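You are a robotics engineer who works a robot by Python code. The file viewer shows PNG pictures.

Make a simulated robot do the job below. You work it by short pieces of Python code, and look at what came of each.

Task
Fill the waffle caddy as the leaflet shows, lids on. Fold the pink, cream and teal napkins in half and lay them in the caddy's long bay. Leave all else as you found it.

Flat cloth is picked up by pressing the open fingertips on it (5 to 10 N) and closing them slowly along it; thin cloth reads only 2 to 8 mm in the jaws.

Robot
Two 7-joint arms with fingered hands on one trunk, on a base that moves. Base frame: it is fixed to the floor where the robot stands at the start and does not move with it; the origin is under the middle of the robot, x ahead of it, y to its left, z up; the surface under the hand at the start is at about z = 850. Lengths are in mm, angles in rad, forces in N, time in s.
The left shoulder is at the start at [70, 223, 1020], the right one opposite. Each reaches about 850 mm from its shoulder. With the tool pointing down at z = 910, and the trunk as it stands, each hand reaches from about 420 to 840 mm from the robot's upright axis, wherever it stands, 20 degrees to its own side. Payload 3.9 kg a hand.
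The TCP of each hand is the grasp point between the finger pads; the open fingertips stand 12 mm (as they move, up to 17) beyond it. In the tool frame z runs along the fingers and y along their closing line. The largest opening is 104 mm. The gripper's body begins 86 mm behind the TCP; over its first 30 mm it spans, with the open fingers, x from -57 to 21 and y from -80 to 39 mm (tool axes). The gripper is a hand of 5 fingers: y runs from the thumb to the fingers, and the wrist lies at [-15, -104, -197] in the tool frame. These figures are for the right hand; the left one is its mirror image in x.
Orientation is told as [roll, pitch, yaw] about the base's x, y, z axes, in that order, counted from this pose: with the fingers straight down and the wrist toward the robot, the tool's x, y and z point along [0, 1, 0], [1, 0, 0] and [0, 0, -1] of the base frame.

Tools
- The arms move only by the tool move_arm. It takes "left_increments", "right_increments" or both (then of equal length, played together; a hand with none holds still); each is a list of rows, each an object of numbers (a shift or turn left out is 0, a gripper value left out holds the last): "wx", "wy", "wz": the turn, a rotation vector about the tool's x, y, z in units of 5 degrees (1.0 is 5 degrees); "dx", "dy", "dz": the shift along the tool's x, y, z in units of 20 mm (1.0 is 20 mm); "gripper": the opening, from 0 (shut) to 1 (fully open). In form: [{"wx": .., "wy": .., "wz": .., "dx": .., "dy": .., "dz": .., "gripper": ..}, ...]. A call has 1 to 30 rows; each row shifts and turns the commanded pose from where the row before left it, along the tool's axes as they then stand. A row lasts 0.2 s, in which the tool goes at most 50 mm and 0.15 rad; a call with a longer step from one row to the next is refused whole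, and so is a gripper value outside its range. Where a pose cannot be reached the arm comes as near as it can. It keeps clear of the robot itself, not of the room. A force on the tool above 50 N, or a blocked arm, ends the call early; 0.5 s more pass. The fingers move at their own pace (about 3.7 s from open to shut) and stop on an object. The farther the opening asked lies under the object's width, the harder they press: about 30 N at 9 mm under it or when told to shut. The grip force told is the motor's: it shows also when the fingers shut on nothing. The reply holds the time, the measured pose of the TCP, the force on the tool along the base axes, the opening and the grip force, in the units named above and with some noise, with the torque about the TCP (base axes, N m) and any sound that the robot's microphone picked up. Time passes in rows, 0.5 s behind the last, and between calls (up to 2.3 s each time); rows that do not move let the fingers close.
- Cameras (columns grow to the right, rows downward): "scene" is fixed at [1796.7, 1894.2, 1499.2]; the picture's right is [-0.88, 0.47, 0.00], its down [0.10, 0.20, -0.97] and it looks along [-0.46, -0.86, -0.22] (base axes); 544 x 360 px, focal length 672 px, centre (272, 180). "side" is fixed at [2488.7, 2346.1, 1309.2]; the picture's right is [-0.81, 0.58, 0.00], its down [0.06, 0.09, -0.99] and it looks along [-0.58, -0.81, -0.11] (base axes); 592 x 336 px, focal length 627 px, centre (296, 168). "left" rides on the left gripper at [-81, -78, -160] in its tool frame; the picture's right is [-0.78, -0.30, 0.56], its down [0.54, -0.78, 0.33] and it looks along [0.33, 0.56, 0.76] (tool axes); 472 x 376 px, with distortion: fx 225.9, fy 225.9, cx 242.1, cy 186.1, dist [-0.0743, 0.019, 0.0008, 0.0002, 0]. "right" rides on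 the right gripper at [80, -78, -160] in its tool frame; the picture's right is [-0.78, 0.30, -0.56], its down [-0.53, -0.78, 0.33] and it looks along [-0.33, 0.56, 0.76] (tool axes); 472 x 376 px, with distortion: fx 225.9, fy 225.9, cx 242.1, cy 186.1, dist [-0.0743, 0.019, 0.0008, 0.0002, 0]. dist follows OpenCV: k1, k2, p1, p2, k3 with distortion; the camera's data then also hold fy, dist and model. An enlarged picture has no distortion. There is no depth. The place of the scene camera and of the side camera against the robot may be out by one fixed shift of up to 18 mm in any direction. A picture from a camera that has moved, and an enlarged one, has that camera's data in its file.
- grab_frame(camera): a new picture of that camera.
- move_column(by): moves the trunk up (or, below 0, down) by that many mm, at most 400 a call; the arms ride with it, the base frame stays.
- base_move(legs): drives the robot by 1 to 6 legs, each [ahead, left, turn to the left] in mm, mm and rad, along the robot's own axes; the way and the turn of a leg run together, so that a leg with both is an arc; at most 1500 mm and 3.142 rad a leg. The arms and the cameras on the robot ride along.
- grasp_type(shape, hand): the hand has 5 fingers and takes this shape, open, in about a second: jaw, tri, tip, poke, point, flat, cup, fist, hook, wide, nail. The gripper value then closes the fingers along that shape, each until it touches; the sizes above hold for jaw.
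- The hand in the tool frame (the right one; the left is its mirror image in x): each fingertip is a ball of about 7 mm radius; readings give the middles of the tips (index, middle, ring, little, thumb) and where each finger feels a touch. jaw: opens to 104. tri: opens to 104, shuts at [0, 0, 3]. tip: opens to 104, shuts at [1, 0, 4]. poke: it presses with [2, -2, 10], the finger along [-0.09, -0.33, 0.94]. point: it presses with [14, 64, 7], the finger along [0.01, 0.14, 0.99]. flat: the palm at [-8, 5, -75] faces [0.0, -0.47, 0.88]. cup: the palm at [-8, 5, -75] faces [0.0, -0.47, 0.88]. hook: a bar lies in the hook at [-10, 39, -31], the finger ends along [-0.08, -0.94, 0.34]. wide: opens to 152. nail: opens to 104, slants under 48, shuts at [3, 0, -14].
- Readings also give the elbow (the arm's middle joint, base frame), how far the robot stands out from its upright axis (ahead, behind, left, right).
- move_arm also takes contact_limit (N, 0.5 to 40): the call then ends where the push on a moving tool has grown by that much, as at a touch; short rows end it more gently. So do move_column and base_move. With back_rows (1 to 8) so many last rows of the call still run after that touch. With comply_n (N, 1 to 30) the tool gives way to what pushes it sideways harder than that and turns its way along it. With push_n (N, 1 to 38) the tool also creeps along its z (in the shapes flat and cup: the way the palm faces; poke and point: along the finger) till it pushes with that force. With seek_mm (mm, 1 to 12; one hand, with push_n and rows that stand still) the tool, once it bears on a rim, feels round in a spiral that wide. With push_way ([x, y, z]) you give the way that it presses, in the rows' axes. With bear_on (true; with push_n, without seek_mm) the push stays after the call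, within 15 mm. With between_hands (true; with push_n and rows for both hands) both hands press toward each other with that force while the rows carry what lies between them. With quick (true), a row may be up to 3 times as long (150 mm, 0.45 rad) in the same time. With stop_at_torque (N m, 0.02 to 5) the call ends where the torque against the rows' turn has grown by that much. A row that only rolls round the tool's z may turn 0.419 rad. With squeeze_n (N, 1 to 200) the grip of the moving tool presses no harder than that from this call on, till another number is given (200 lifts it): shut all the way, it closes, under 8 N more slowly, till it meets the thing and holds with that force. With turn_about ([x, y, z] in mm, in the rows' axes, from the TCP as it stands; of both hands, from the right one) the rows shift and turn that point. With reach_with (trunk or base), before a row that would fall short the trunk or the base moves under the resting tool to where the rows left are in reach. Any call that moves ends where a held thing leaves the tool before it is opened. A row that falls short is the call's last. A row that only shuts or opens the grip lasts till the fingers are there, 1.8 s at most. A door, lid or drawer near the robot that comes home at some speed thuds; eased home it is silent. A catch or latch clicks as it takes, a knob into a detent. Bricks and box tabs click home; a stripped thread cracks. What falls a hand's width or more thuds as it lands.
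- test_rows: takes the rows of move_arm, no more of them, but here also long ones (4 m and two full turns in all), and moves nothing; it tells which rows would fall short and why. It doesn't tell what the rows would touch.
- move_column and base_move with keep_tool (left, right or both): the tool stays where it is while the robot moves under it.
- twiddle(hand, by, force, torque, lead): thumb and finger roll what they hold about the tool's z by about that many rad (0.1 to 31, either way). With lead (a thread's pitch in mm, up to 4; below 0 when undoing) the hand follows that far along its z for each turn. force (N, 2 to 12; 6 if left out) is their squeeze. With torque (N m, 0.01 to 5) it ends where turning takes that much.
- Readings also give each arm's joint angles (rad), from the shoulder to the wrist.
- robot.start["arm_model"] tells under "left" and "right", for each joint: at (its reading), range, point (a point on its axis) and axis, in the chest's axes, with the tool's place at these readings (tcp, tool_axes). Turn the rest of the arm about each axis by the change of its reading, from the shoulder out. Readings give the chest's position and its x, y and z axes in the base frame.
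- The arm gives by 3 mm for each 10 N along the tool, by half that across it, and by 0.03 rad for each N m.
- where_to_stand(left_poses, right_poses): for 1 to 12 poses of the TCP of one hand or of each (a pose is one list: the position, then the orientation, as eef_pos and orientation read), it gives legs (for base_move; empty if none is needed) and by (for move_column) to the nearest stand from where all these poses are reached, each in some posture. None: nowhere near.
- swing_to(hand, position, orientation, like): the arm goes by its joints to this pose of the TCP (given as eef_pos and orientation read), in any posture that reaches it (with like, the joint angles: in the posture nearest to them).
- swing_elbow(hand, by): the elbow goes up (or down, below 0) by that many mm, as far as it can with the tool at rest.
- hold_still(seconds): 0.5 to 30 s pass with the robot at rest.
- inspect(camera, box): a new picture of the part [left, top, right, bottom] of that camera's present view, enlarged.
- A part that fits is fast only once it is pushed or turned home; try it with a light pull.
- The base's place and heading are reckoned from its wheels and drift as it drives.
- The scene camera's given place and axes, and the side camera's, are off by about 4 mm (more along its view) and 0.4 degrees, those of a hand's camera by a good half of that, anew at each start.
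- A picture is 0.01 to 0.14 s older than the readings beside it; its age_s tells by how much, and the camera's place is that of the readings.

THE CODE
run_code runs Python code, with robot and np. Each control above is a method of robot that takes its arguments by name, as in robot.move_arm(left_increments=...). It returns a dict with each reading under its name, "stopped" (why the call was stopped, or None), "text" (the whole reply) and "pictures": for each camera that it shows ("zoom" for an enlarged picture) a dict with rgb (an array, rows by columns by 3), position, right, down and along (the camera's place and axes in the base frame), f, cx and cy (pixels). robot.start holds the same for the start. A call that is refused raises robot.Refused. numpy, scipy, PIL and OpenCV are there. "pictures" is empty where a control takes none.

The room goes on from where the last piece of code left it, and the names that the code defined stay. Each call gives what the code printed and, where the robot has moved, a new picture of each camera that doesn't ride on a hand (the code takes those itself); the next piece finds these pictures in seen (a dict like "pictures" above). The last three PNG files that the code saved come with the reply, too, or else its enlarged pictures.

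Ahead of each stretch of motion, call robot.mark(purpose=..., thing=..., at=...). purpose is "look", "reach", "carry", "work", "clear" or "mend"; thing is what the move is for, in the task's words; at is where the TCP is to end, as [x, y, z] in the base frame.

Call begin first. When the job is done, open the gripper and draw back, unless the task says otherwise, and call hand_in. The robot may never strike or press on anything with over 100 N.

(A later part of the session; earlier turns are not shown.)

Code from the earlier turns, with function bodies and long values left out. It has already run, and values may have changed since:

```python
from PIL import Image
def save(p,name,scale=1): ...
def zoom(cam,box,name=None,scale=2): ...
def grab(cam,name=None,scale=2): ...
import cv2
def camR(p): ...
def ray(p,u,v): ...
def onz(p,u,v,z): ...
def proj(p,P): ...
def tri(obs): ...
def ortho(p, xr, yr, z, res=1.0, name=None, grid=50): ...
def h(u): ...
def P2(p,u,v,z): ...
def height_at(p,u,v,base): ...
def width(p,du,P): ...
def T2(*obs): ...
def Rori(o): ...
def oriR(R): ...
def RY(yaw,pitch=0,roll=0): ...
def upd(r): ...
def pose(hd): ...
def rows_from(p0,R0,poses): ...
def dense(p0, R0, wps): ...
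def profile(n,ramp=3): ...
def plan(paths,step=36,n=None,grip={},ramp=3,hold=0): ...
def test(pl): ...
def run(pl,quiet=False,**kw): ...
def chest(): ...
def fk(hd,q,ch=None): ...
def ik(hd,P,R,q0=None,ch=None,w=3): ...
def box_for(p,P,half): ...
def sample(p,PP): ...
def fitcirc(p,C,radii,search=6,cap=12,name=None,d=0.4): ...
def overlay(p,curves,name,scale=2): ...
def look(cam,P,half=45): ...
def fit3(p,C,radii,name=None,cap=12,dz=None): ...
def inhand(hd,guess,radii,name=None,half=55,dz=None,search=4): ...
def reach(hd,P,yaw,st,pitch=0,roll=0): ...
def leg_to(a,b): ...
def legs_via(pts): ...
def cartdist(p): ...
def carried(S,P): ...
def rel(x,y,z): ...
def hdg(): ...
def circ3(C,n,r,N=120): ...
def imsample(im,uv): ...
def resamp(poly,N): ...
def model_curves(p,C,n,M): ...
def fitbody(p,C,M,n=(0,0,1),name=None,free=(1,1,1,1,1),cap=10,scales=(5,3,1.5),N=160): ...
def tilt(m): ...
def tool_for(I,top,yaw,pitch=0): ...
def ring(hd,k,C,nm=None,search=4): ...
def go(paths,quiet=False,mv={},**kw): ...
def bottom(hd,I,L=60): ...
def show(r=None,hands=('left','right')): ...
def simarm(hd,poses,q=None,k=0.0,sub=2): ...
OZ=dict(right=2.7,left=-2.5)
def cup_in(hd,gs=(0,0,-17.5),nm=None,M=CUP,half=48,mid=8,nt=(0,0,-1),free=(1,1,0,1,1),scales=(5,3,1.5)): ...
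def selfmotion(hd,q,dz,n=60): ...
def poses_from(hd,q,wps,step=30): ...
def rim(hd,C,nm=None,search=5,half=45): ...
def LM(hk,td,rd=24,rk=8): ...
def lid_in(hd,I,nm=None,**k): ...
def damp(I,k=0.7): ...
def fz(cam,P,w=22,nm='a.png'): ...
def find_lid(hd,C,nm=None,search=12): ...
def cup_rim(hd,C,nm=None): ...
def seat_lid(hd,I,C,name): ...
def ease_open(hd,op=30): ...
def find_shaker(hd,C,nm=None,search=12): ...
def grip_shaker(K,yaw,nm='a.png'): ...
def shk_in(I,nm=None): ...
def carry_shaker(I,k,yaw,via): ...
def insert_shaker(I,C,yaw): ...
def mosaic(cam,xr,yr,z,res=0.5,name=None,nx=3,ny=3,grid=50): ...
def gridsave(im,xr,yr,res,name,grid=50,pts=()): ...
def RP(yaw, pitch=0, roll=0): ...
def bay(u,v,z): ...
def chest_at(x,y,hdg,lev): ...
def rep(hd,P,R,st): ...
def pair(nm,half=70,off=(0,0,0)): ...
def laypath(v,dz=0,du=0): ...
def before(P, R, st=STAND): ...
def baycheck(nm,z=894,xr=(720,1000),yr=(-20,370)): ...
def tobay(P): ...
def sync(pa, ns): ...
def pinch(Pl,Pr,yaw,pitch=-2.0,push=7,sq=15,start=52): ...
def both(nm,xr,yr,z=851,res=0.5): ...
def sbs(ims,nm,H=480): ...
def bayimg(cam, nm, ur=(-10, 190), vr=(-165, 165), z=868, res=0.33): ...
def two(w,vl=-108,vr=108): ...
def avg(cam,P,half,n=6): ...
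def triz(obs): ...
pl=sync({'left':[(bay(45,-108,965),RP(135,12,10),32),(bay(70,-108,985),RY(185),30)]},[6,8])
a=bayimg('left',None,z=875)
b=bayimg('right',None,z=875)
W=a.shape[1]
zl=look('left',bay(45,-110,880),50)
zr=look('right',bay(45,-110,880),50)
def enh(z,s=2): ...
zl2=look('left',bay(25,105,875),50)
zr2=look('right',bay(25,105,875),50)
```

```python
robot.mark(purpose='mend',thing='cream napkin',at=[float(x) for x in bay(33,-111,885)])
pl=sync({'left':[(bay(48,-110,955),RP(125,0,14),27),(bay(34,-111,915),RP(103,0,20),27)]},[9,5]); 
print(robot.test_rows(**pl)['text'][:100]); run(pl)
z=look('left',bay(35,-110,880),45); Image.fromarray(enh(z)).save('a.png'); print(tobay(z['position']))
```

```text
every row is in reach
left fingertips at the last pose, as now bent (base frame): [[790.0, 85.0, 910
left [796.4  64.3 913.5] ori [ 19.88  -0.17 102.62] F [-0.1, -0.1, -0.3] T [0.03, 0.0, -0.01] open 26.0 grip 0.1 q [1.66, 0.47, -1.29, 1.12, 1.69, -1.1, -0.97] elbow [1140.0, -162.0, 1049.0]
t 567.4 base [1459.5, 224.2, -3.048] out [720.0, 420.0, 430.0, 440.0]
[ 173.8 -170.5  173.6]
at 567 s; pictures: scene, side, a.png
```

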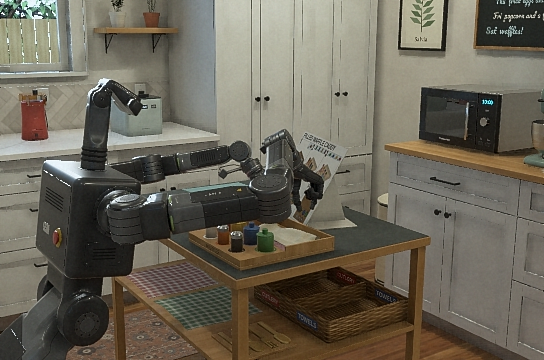

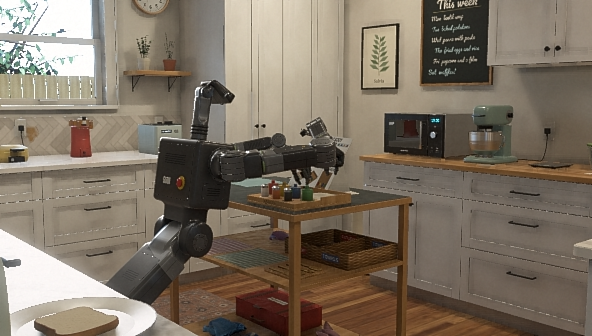

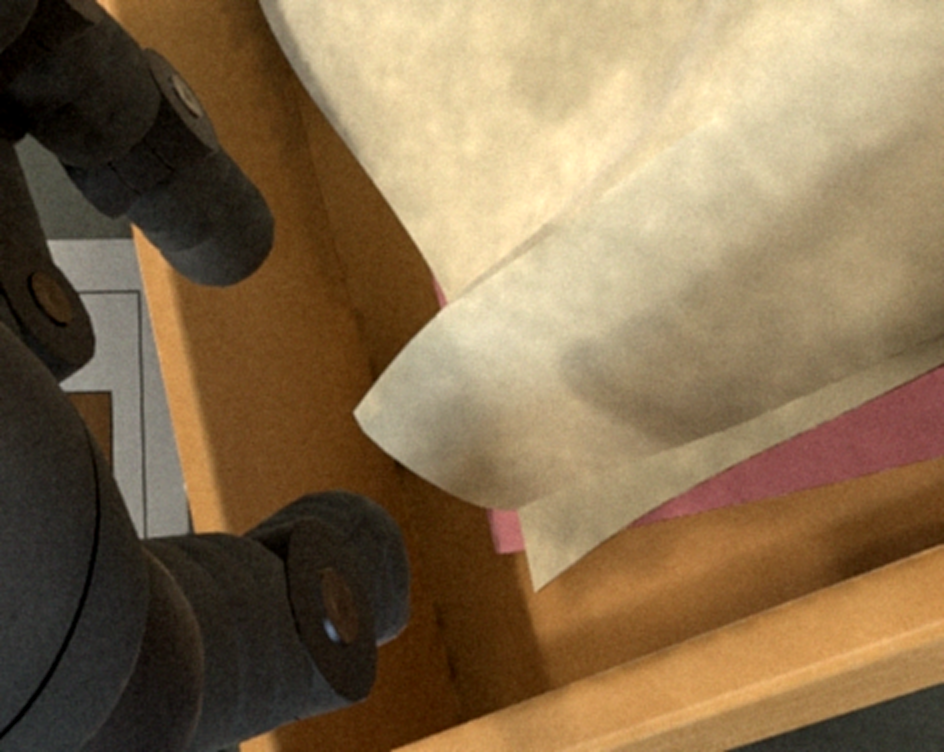

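```python
zo=z
for nm,p in (('botcorner',(536,591)),('cornerish',(505,508)),('edge1',(600,478)),('edge2',(750,422)),('edge3',(930,348))): print(nm,[tobay(P2(zo,*p,zz+OZ['left'])).tolist() for zz in (864,868,872)])
X,e=tri([(zl,h(381),h(240)),(zo,h(355),h(412))]); print('crest',tobay(X),e)
X,e=tri([(zl,h(327),h(337)),(zo,h(536),h(591))]); print('bot',tobay(X),e)
z2=look('left',bay(28,-118,872),20); Image.fromarray(enh(z2)).save('a.png')
```

```text
botcorner [[18.1, -131.5, -0.5], [21.7, -132.4, 3.5], [25.2, -133.2, 7.5]]
cornerish [[17.2, -120.4, -0.5], [20.8, -121.6, 3.5], [24.4, -122.7, 7.5]]
edge1 [[33.6, -122.4, -0.5], [36.8, -123.5, 3.5], [40.0, -124.6, 7.5]]
edge2 [[56.8, -124.2, -0.5], [59.5, -125.3, 3.5], [62.1, -126.3, 7.5]]
edge3 [[80.8, -125.5, -0.5], [83.0, -126.5, 3.5], [85.1, -127.5, 7.5]]
crest [  26.5 -110.8   29.5] [0.6309465456377691, 0.6309465456377777]
bot [  23.5 -132.4    4.7] [0.6579616744895103, 0.6579616744894837]
at 567 s; pictures: a.png
```

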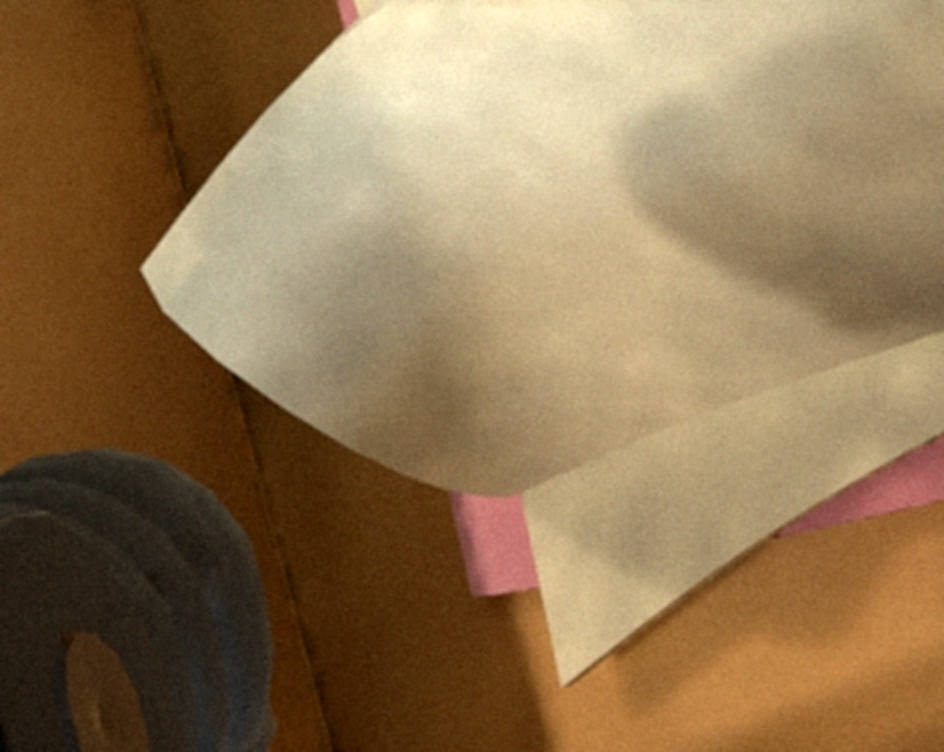

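```python
R0=RP(100,0,20)
pl=sync({'left':[(bay(35,-111,895),R0,27),(bay(35,-111,883.5),R0,27)]},[3,3]); r=run(pl,contact_limit=3)
rows=[{'gripper':g/104.} for g in (21,15,10,5,0,0,0)]
r=upd(robot.move_arm(left_increments=rows,squeeze_n=9)); show(r,['left']); print(r['left_fingertips'][0],r['left_fingertips'][4])
z=look('left',bay(35,-110,880),45); Image.fromarray(enh(z)).save('a.png')
```

```text
left_touch : [None, None, None, None, [-2.5, -37.9, -10.8]]
left [797.1  63.5 884.3] ori [ 20.11   0.29 100.32] F [0.1, 0.5, 0.3] T [0.0, 0.0, 0.01] open 26.0 grip 0.0 q [1.6, 0.47, -1.28, 1.11, 1.69, -1.08, -1.04] elbow [1141.0, -161.0, 1033.0]
t 569.1 base [1459.5, 224.2, -3.048] out [720.0, 420.0, 430.0, 440.0]
   left_mean force : [-0.05, 0.08, -0.2]
left [797.1  63.4 884.3] ori [ 20.11   0.29 100.32] F [0.0, 0.1, -0.2] T [0.01, 0.0, -0.01] open 9.1 grip 8.8 q [1.6, 0.47, -1.28, 1.11, 1.69, -1.08, -1.04] elbow [1141.0, -161.0, 1033.0]
t 572.2 base [1459.5, 224.2, -3.048] out [710.0, 420.0, 430.0, 440.0]
[-2.0, 6.8, 2.8] [-0.2, -8.4, 1.1]
at 572 s; pictures: scene, side, a.png
```

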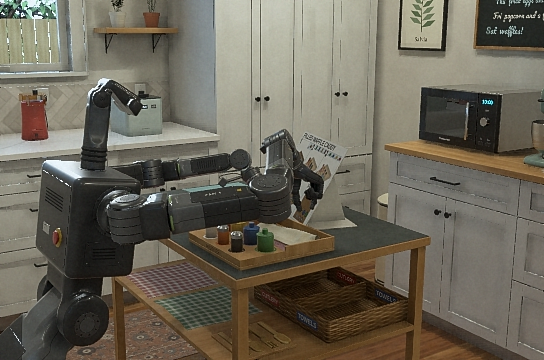

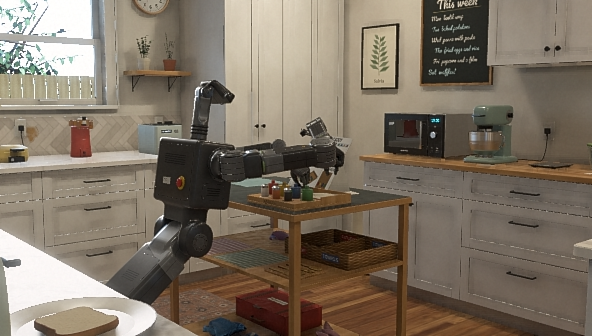

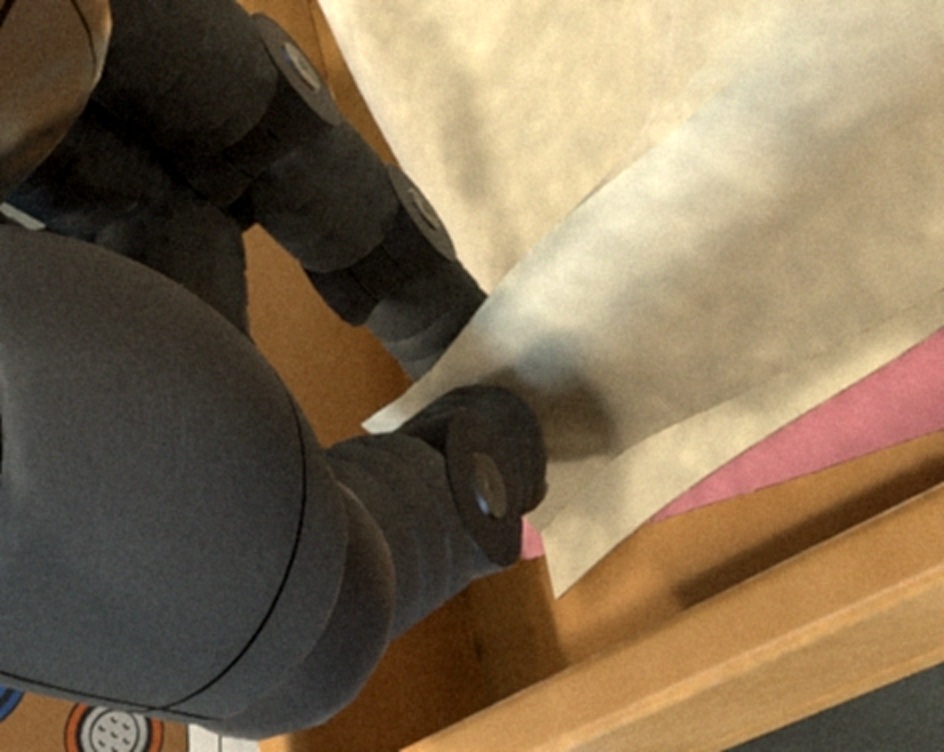

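```python
pl=sync({'left':[(bay(36,-108,903),RP(100,8,20))]},[4]); r=run(pl)
z=look('left',bay(35,-110,888),45); Image.fromarray(enh(z)).save('a.png'); print(tobay(z['position']))
bayimg('right','b.png',z=875,res=0.45)
```

```text
left [798.6  67.  902.4] ori [19.82  8.02 99.92] F [-0.2, 0.0, -0.3] T [0.04, -0.01, -0.03] open 9.1 grip 9.0 q [1.69, 0.4, -1.33, 1.07, 1.63, -1.18, -0.99] elbow [1130.0, -142.0, 1057.0]
t 573.6 base [1459.5, 224.2, -3.048] out [710.0, 420.0, 410.0, 440.0]
[ 171.3 -156.6  173.5]
at 576 s; pictures: scene, side, a.png, b.png
```

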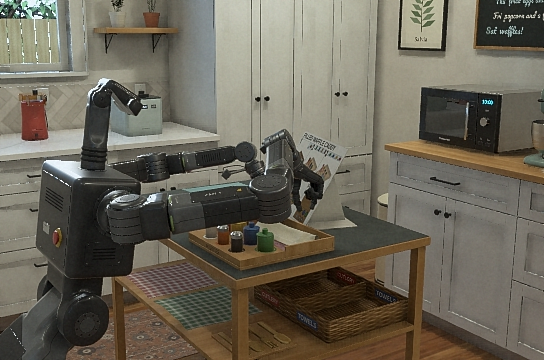

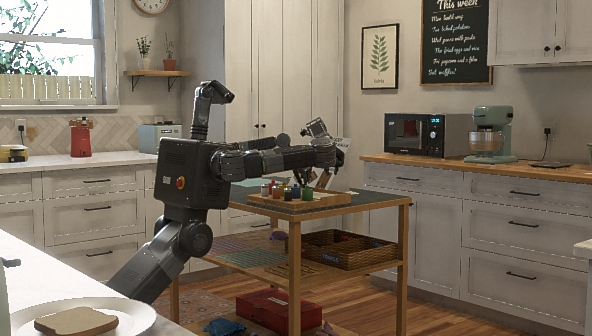

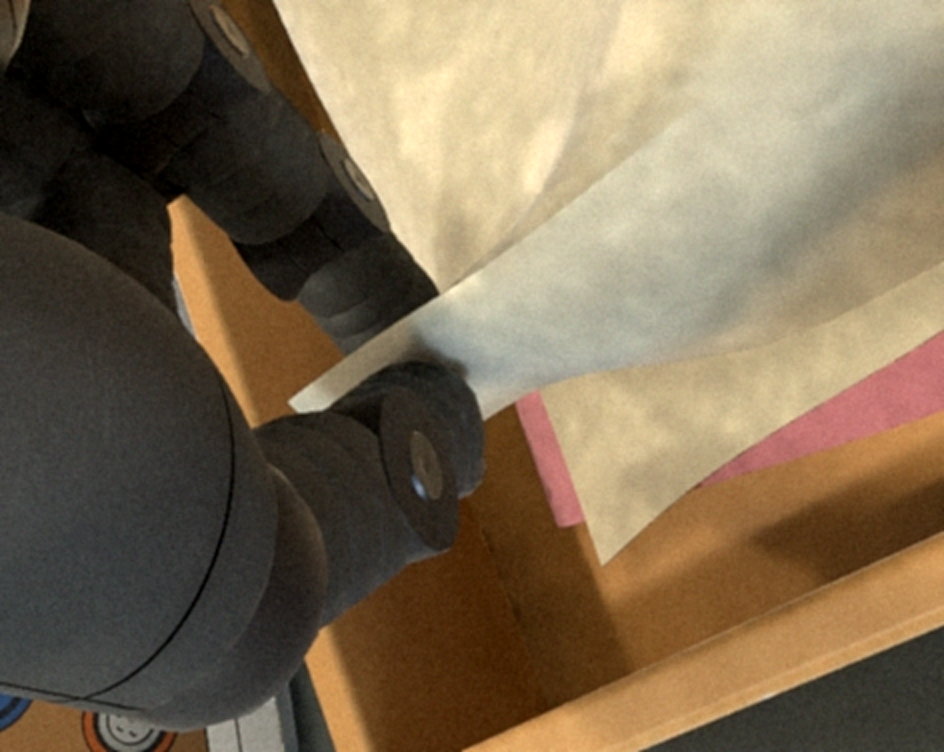

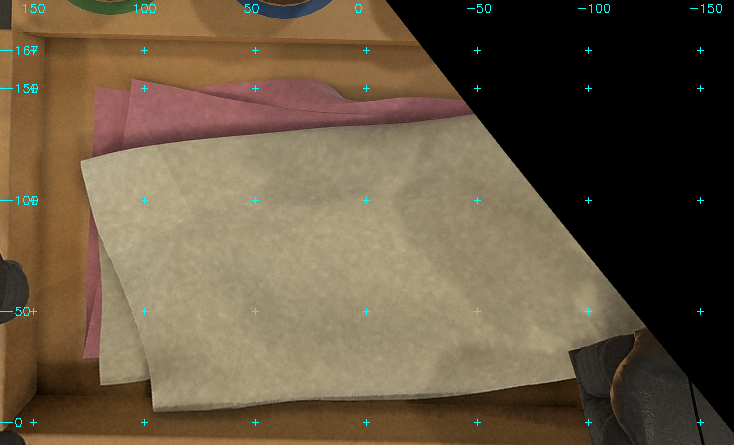

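```python
pl=sync({'left':[(bay(37,-106,915),RP(100,2,20))]},[3]); r=run(pl)
z=look('left',bay(35,-108,895),45); Image.fromarray(enh(z)).save('a.png'); print(tobay(z['position']))
bayimg('right','b.png',z=875,res=0.45)
```

```text
left [798.4  68.6 916.1] ori [19.88  1.89 99.92] F [-0.1, 0.2, -0.6] T [0.02, 0.01, -0.01] open 9.1 grip 9.1 q [1.68, 0.44, -1.3, 1.1, 1.71, -1.14, -1.02] elbow [1136.0, -154.0, 1055.0]
t 577.4 base [1459.5, 224.2, -3.048] out [710.0, 420.0, 420.0, 440.0]
[ 172.6 -168.5  178.8]
at 579 s; pictures: scene, side, a.png, b.png
```

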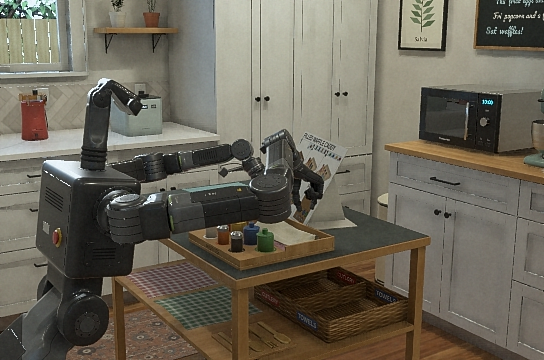

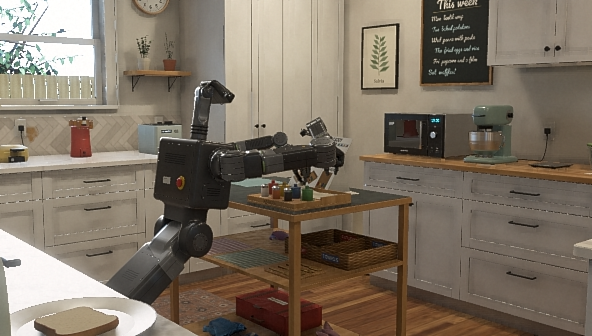

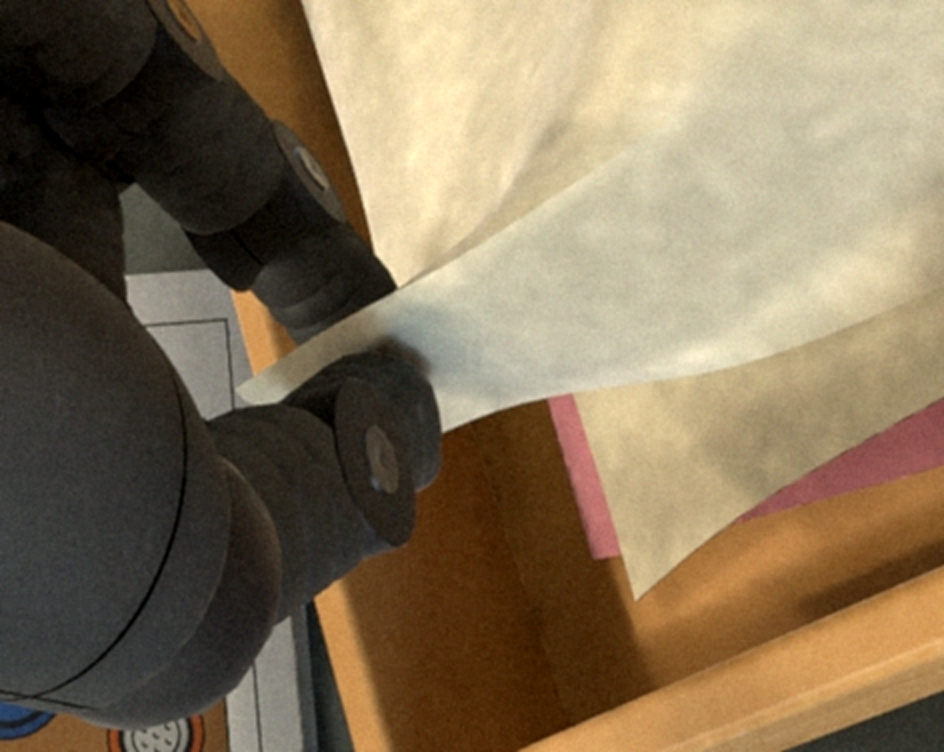

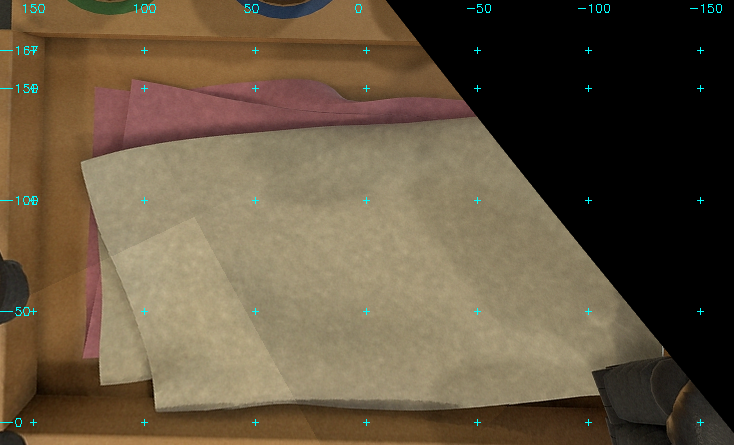

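```python
im=enh(z).copy()
X=P2(z,238,392,862+61); print('crest end',tobay(X))
for d,col in ((15,(255,0,0)),(25,(0,255,0)),(35,(0,0,255))):
  for vv in (-106,):
    for u in (24,38,52,66):
        uv=proj(z,bay(u,vv,862+61-d-(u-24)*0.25))[0]*2; cv2.circle(im,(int(uv[0]),int(uv[1])),4,col,-1)
for u in (24,38,52,66):
    uv=proj(z,bay(u,-106,862+61-(u-24)*0.25))[0]*2; cv2.circle(im,(int(uv[0]),int(uv[1])),4,(255,255,0),-1)
Image.fromarray(im).save('a.png')
fz('side',bay(35,-106,900),14,'b.png')
```

```text
crest end [  26.2 -105.6   61. ]
at 582 s; pictures: a.png, b.png
```

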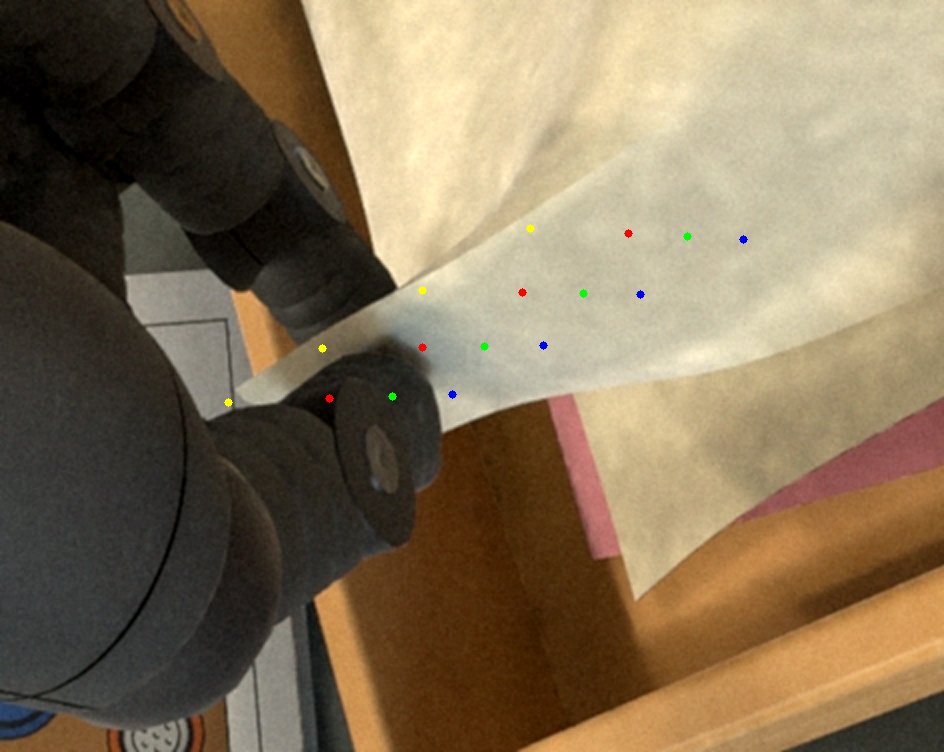

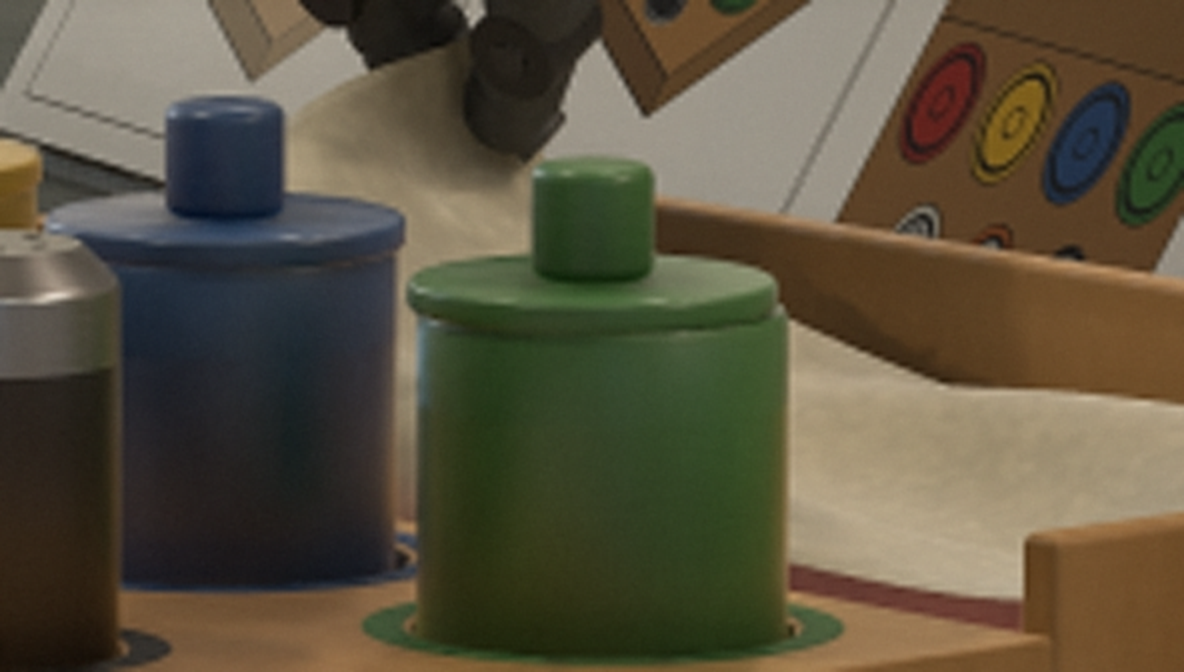

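```python
robot.mark(purpose='mend',thing='cream napkin',at=[float(x) for x in bay(35,-102,880)])
pl=sync({'left':[(bay(35,-119,899),RP(98,22,20)),(bay(35,-120,886.5),RP(98,22,20)),(bay(35,-111,883),RP(97,12,20)),(bay(35,-103,881.5),RP(96,2,20))]},[5,3,4,4]); 
print(robot.test_rows(**pl)['text'][:100]); r=run(pl)
z=look('left',bay(35,-110,878),45); Image.fromarray(enh(z)).save('a.png')
bayimg('right','b.png',z=875,res=0.45)
```

```text
every row is in reach
left fingertips at the last pose, as now bent (base frame): [[796.0, 79.0, 878
left [797.2  71.6 881.4] ori [20.    2.12 96.2 ] F [-0.4, -0.2, -0.5] T [0.05, -0.03, -0.04] open 9.1 grip 8.8 q [1.62, 0.43, -1.3, 1.06, 1.72, -1.12, -1.12] elbow [1134.0, -150.0, 1036.0]
t 585.6 base [1459.5, 224.2, -3.048] out [710.0, 420.0, 420.0, 440.0]
at 586 s; pictures: scene, side, a.png, b.png
```

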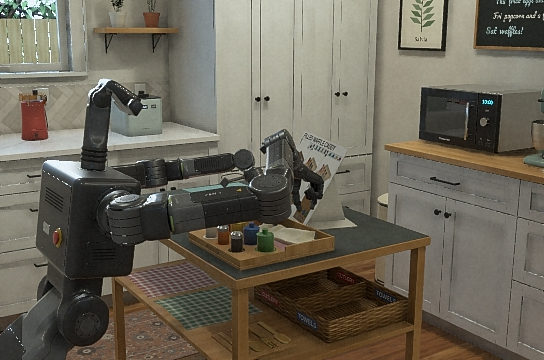

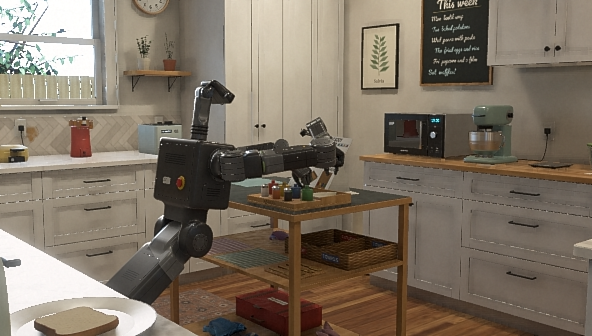

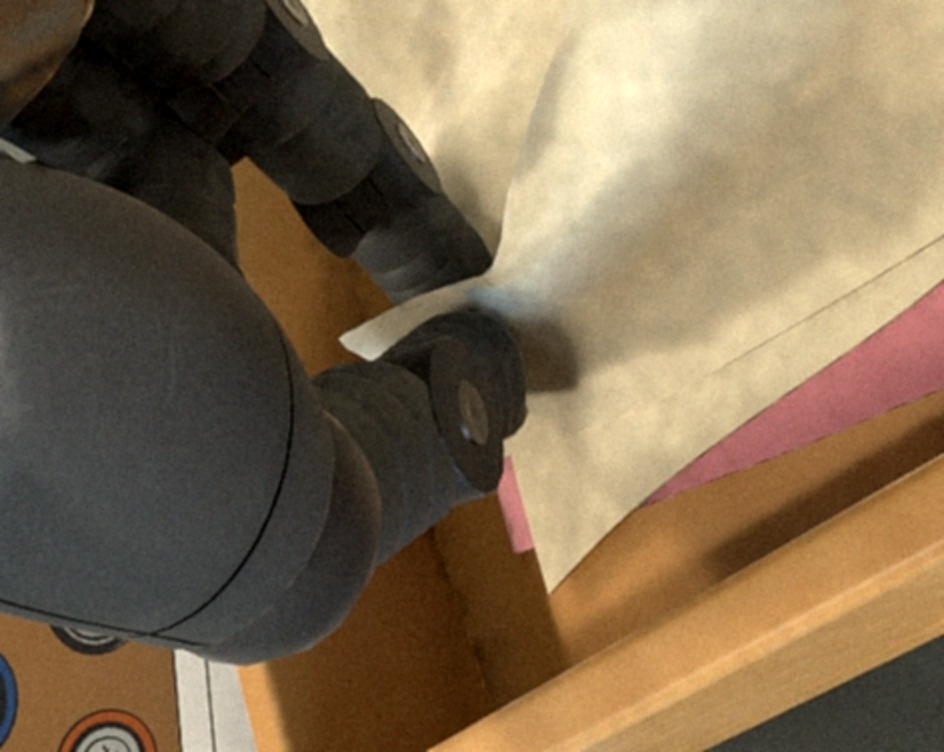

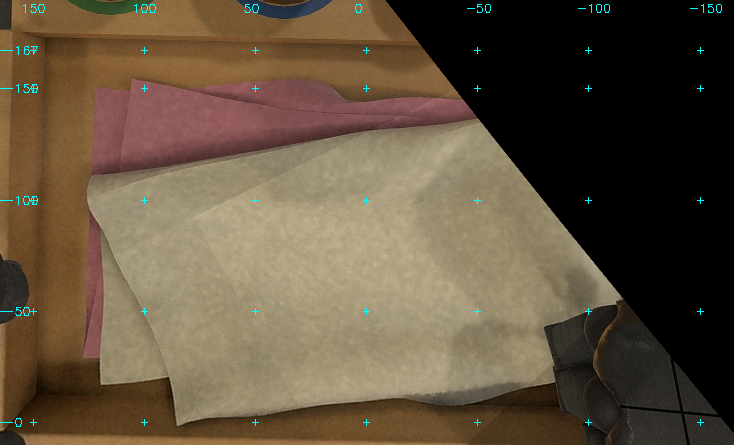

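```python
P,R=pose('left'); pw=[float(x) for x in R.T@np.array([0,0,-1.])]
rows=[{} for _ in range(7)]; rows=[{'dx':0.0} for _ in range(7)]+[{'gripper':g/104.} for g in (8,12,16,20,20,20)]
r=upd(robot.move_arm(left_increments=rows,push_n=4.5,push_way=pw,bear_on=True)); show(r,['left']); print(r['text'][-400:])
print(r['left_fingertips'][0],r['left_fingertips'][4],tobay(pose('left')[0]))
z=look('left',bay(35,-110,878),45); Image.fromarray(enh(z)).save('a.png')
bayimg('right','b.png',z=873,res=0.45)
```

```text
left_mean force : [0.13, -0.38, 2.36]
   left_still pressing with : 4.5
left [796.8  71.7 875.2] ori [20.23  2.01 96.31] F [-0.3, -1.4, 5.1] T [0.07, 0.02, 0.0] open 19.8 grip 0.1 q [1.6, 0.43, -1.29, 1.06, 1.71, -1.11, -1.13] elbow [1135.0, -149.0, 1032.0]
t 589.0 base [1459.5, 224.1, -3.048] out [710.0, 420.0, 420.0, 440.0]
 1.447, 1.126, -1.445, 0.925]
right_elbow: [1081.0, 556.0, 1103.0]
left joints allow a turn about the tool's z of: [0.698, -3.491]
trunk travel left (down, up): [-185.0, 206.0]
robot x, y, heading: [1459.5, 224.1, -3.048]
stands out: [710.0, 420.0, 420.0, 440.0]
chest position: [1443.3, 221.6, 1067.8]
chest axes: [[-0.9839, -0.0913, -0.1539], [0.0924, -0.9957, -0.0001], [-0.1532, -0.0143, 0.9881]]
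[0.3, 15.9, 3.9] [-0.4, -17.9, 3.2] [  35.2 -103.1   13.2]
at 589 s; pictures: scene, side, a.png, b.png
```

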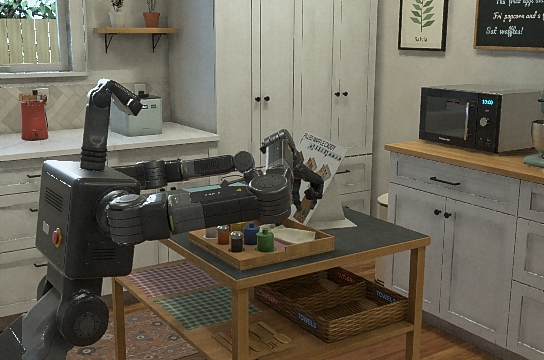

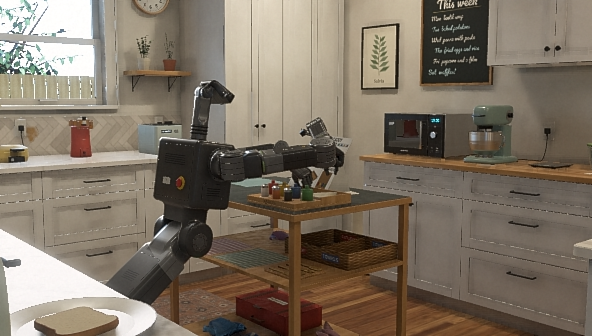

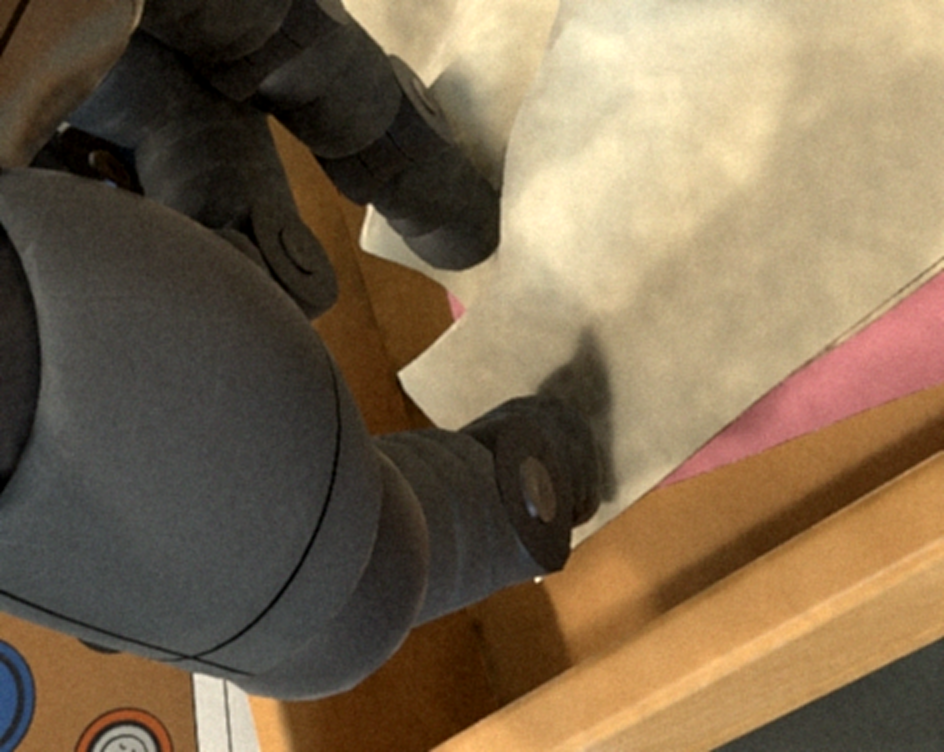

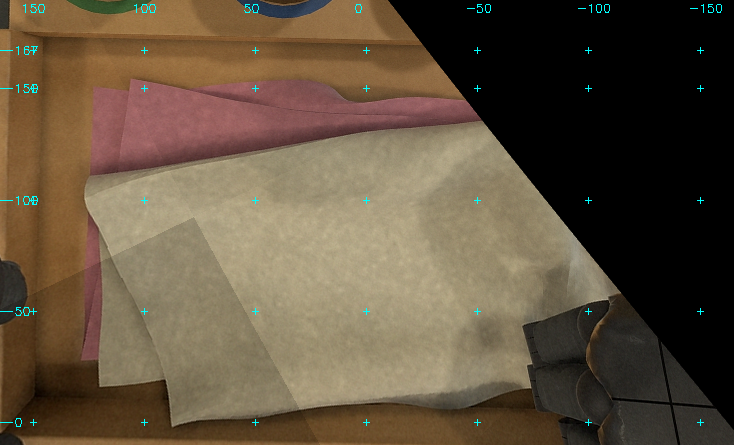

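```python
robot.mark(purpose='mend',thing='cream napkin',at=[float(x) for x in bay(49,91,877)])
pl=sync({'right':[(bay(52,94,925),RP(202,0.6),28),(bay(49,91,884),RP(205,0.6),28)]},[5,5]); 
print(robot.test_rows(**pl)['text'][:100]); r=run(pl); show(r,['left'])
z=look('right',bay(49,95,872),60); Image.fromarray(enh(z)).save('a.png')
```

```text
every row is in reach
right fingertips at the last pose, as now bent (base frame): [[772.0, 257.0, 8
right [793.  265.9 884.6] ori [  -0.17    0.63 -155.21] F [0.6, 0.4, -0.4] T [-0.09, 0.1, -0.03] open 29.1 grip 0.1 q [1.67, 0.5, -1.4, 1.35, 1.17, -1.14, 0.55] elbow [1077.0, 552.0, 1048.0]
t 591.4 base [1459.5, 224.1, -3.048] out [710.0, 420.0, 420.0, 440.0]
   left_still pressing with : 4.5
left [797.1  72.  874.7] ori [20.11  2.12 96.2 ] F [0.6, -0.6, 4.7] T [0.05, 0.01, -0.01] open 14.0 grip 0.6 q [1.61, 0.43, -1.29, 1.06, 1.71, -1.12, -1.13] elbow [1134.0, -149.0, 1031.0]
t 591.4 base [1459.5, 224.1, -3.048] out [710.0, 420.0, 420.0, 440.0]
at 591 s; pictures: scene, side, a.png
```

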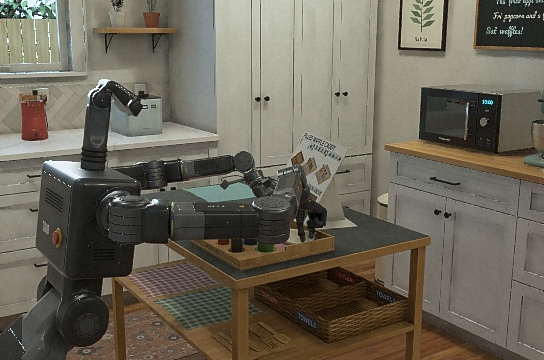

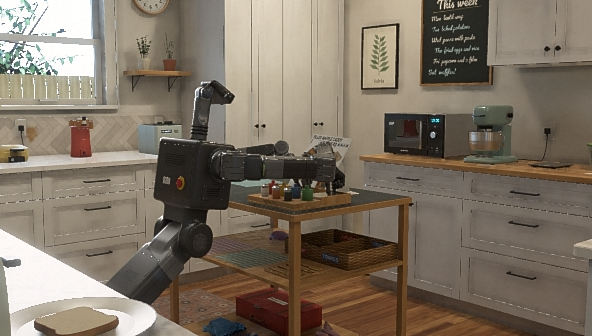

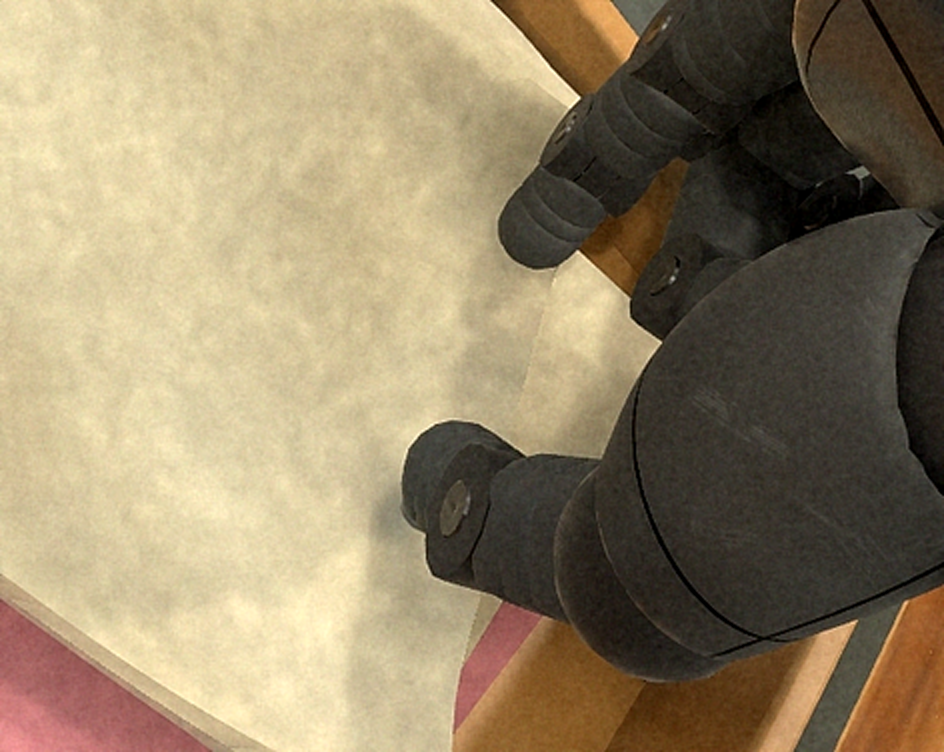

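```python
P,R=pose('right'); z0=P[2]
pl=sync({'right':[(bay(55,103,z0),RP(198,0.6))]},[5])
rows=[{'dx':0.0} for _ in range(7)]+pl['right_increments']
r=upd(robot.move_arm(right_increments=rows,push_n=3.0)); show(r,['right','left']); print(tobay(pose('right')[0]))
def bay2(nm,z=873,res=0.33):
    a=bayimg('left',None,z=z,res=res); b=bayimg('right',None,z=z,res=res); Image.fromarray(np.vstack([a,b])).save(nm)
bay2('a.png',res=0.4)
```

```text
left_still pressing with : 4.5
right [798.  277.4 875.4] ori [   0.4     0.17 -161.69] F [0.2, -1.1, 4.6] T [-0.05, 0.01, -0.06] open 27.6 grip 0.1 q [1.65, 0.53, -1.41, 1.41, 1.09, -1.17, 0.71] elbow [1081.0, 562.0, 1042.0]
left [797.2  71.6 874.9] ori [20.11  2.12 96.2 ] F [0.2, -0.3, 4.2] T [0.05, -0.02, -0.02] open 13.8 grip 0.5 q [1.61, 0.43, -1.29, 1.06, 1.71, -1.12, -1.13] elbow [1134.0, -149.0, 1031.0]
t 594.4 base [1459.5, 224.1, -3.048] out [710.0, 420.0, 420.0, 440.0]
[ 54.7 101.7  13.4]
at 594 s; pictures: scene, side, a.png
```

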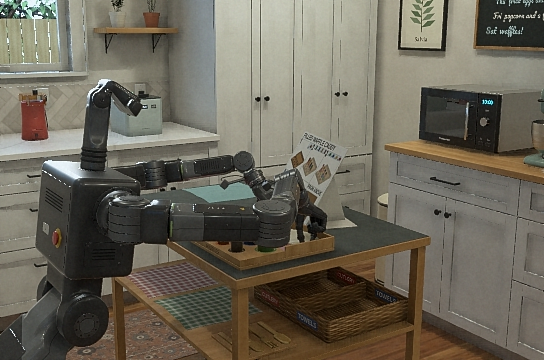

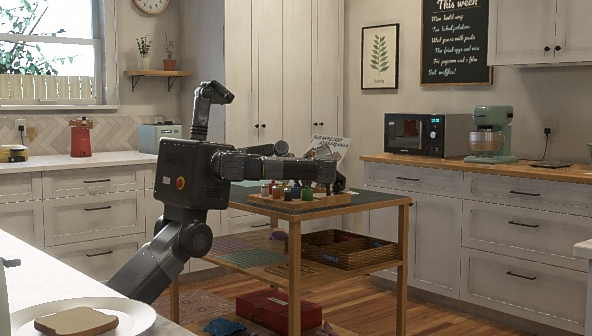

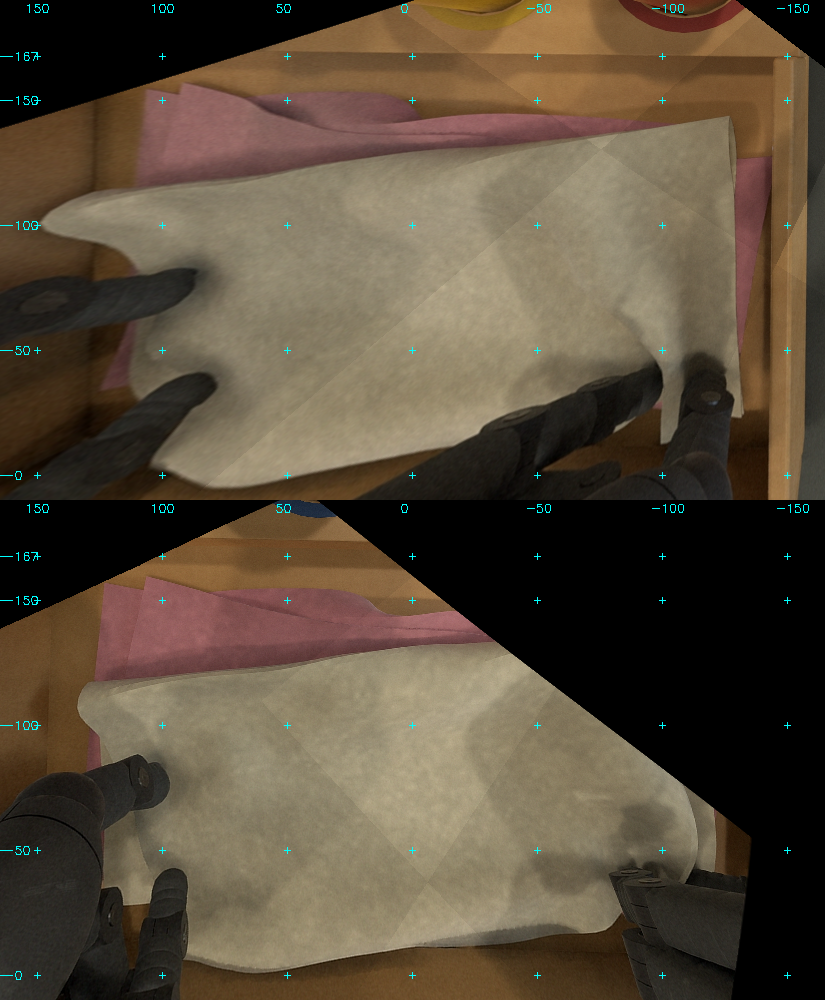

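```python
z=look('right',bay(35,105,872),55); Image.fromarray(enh(z)).save('a.png')
zz=look('left',bay(55,105,872),75); Image.fromarray(enh(zz)).save('b.png')
fz('scene',bay(55,105,880),16,'c.png')
```

```text
at 594 s; pictures: a.png, b.png, c.png
```

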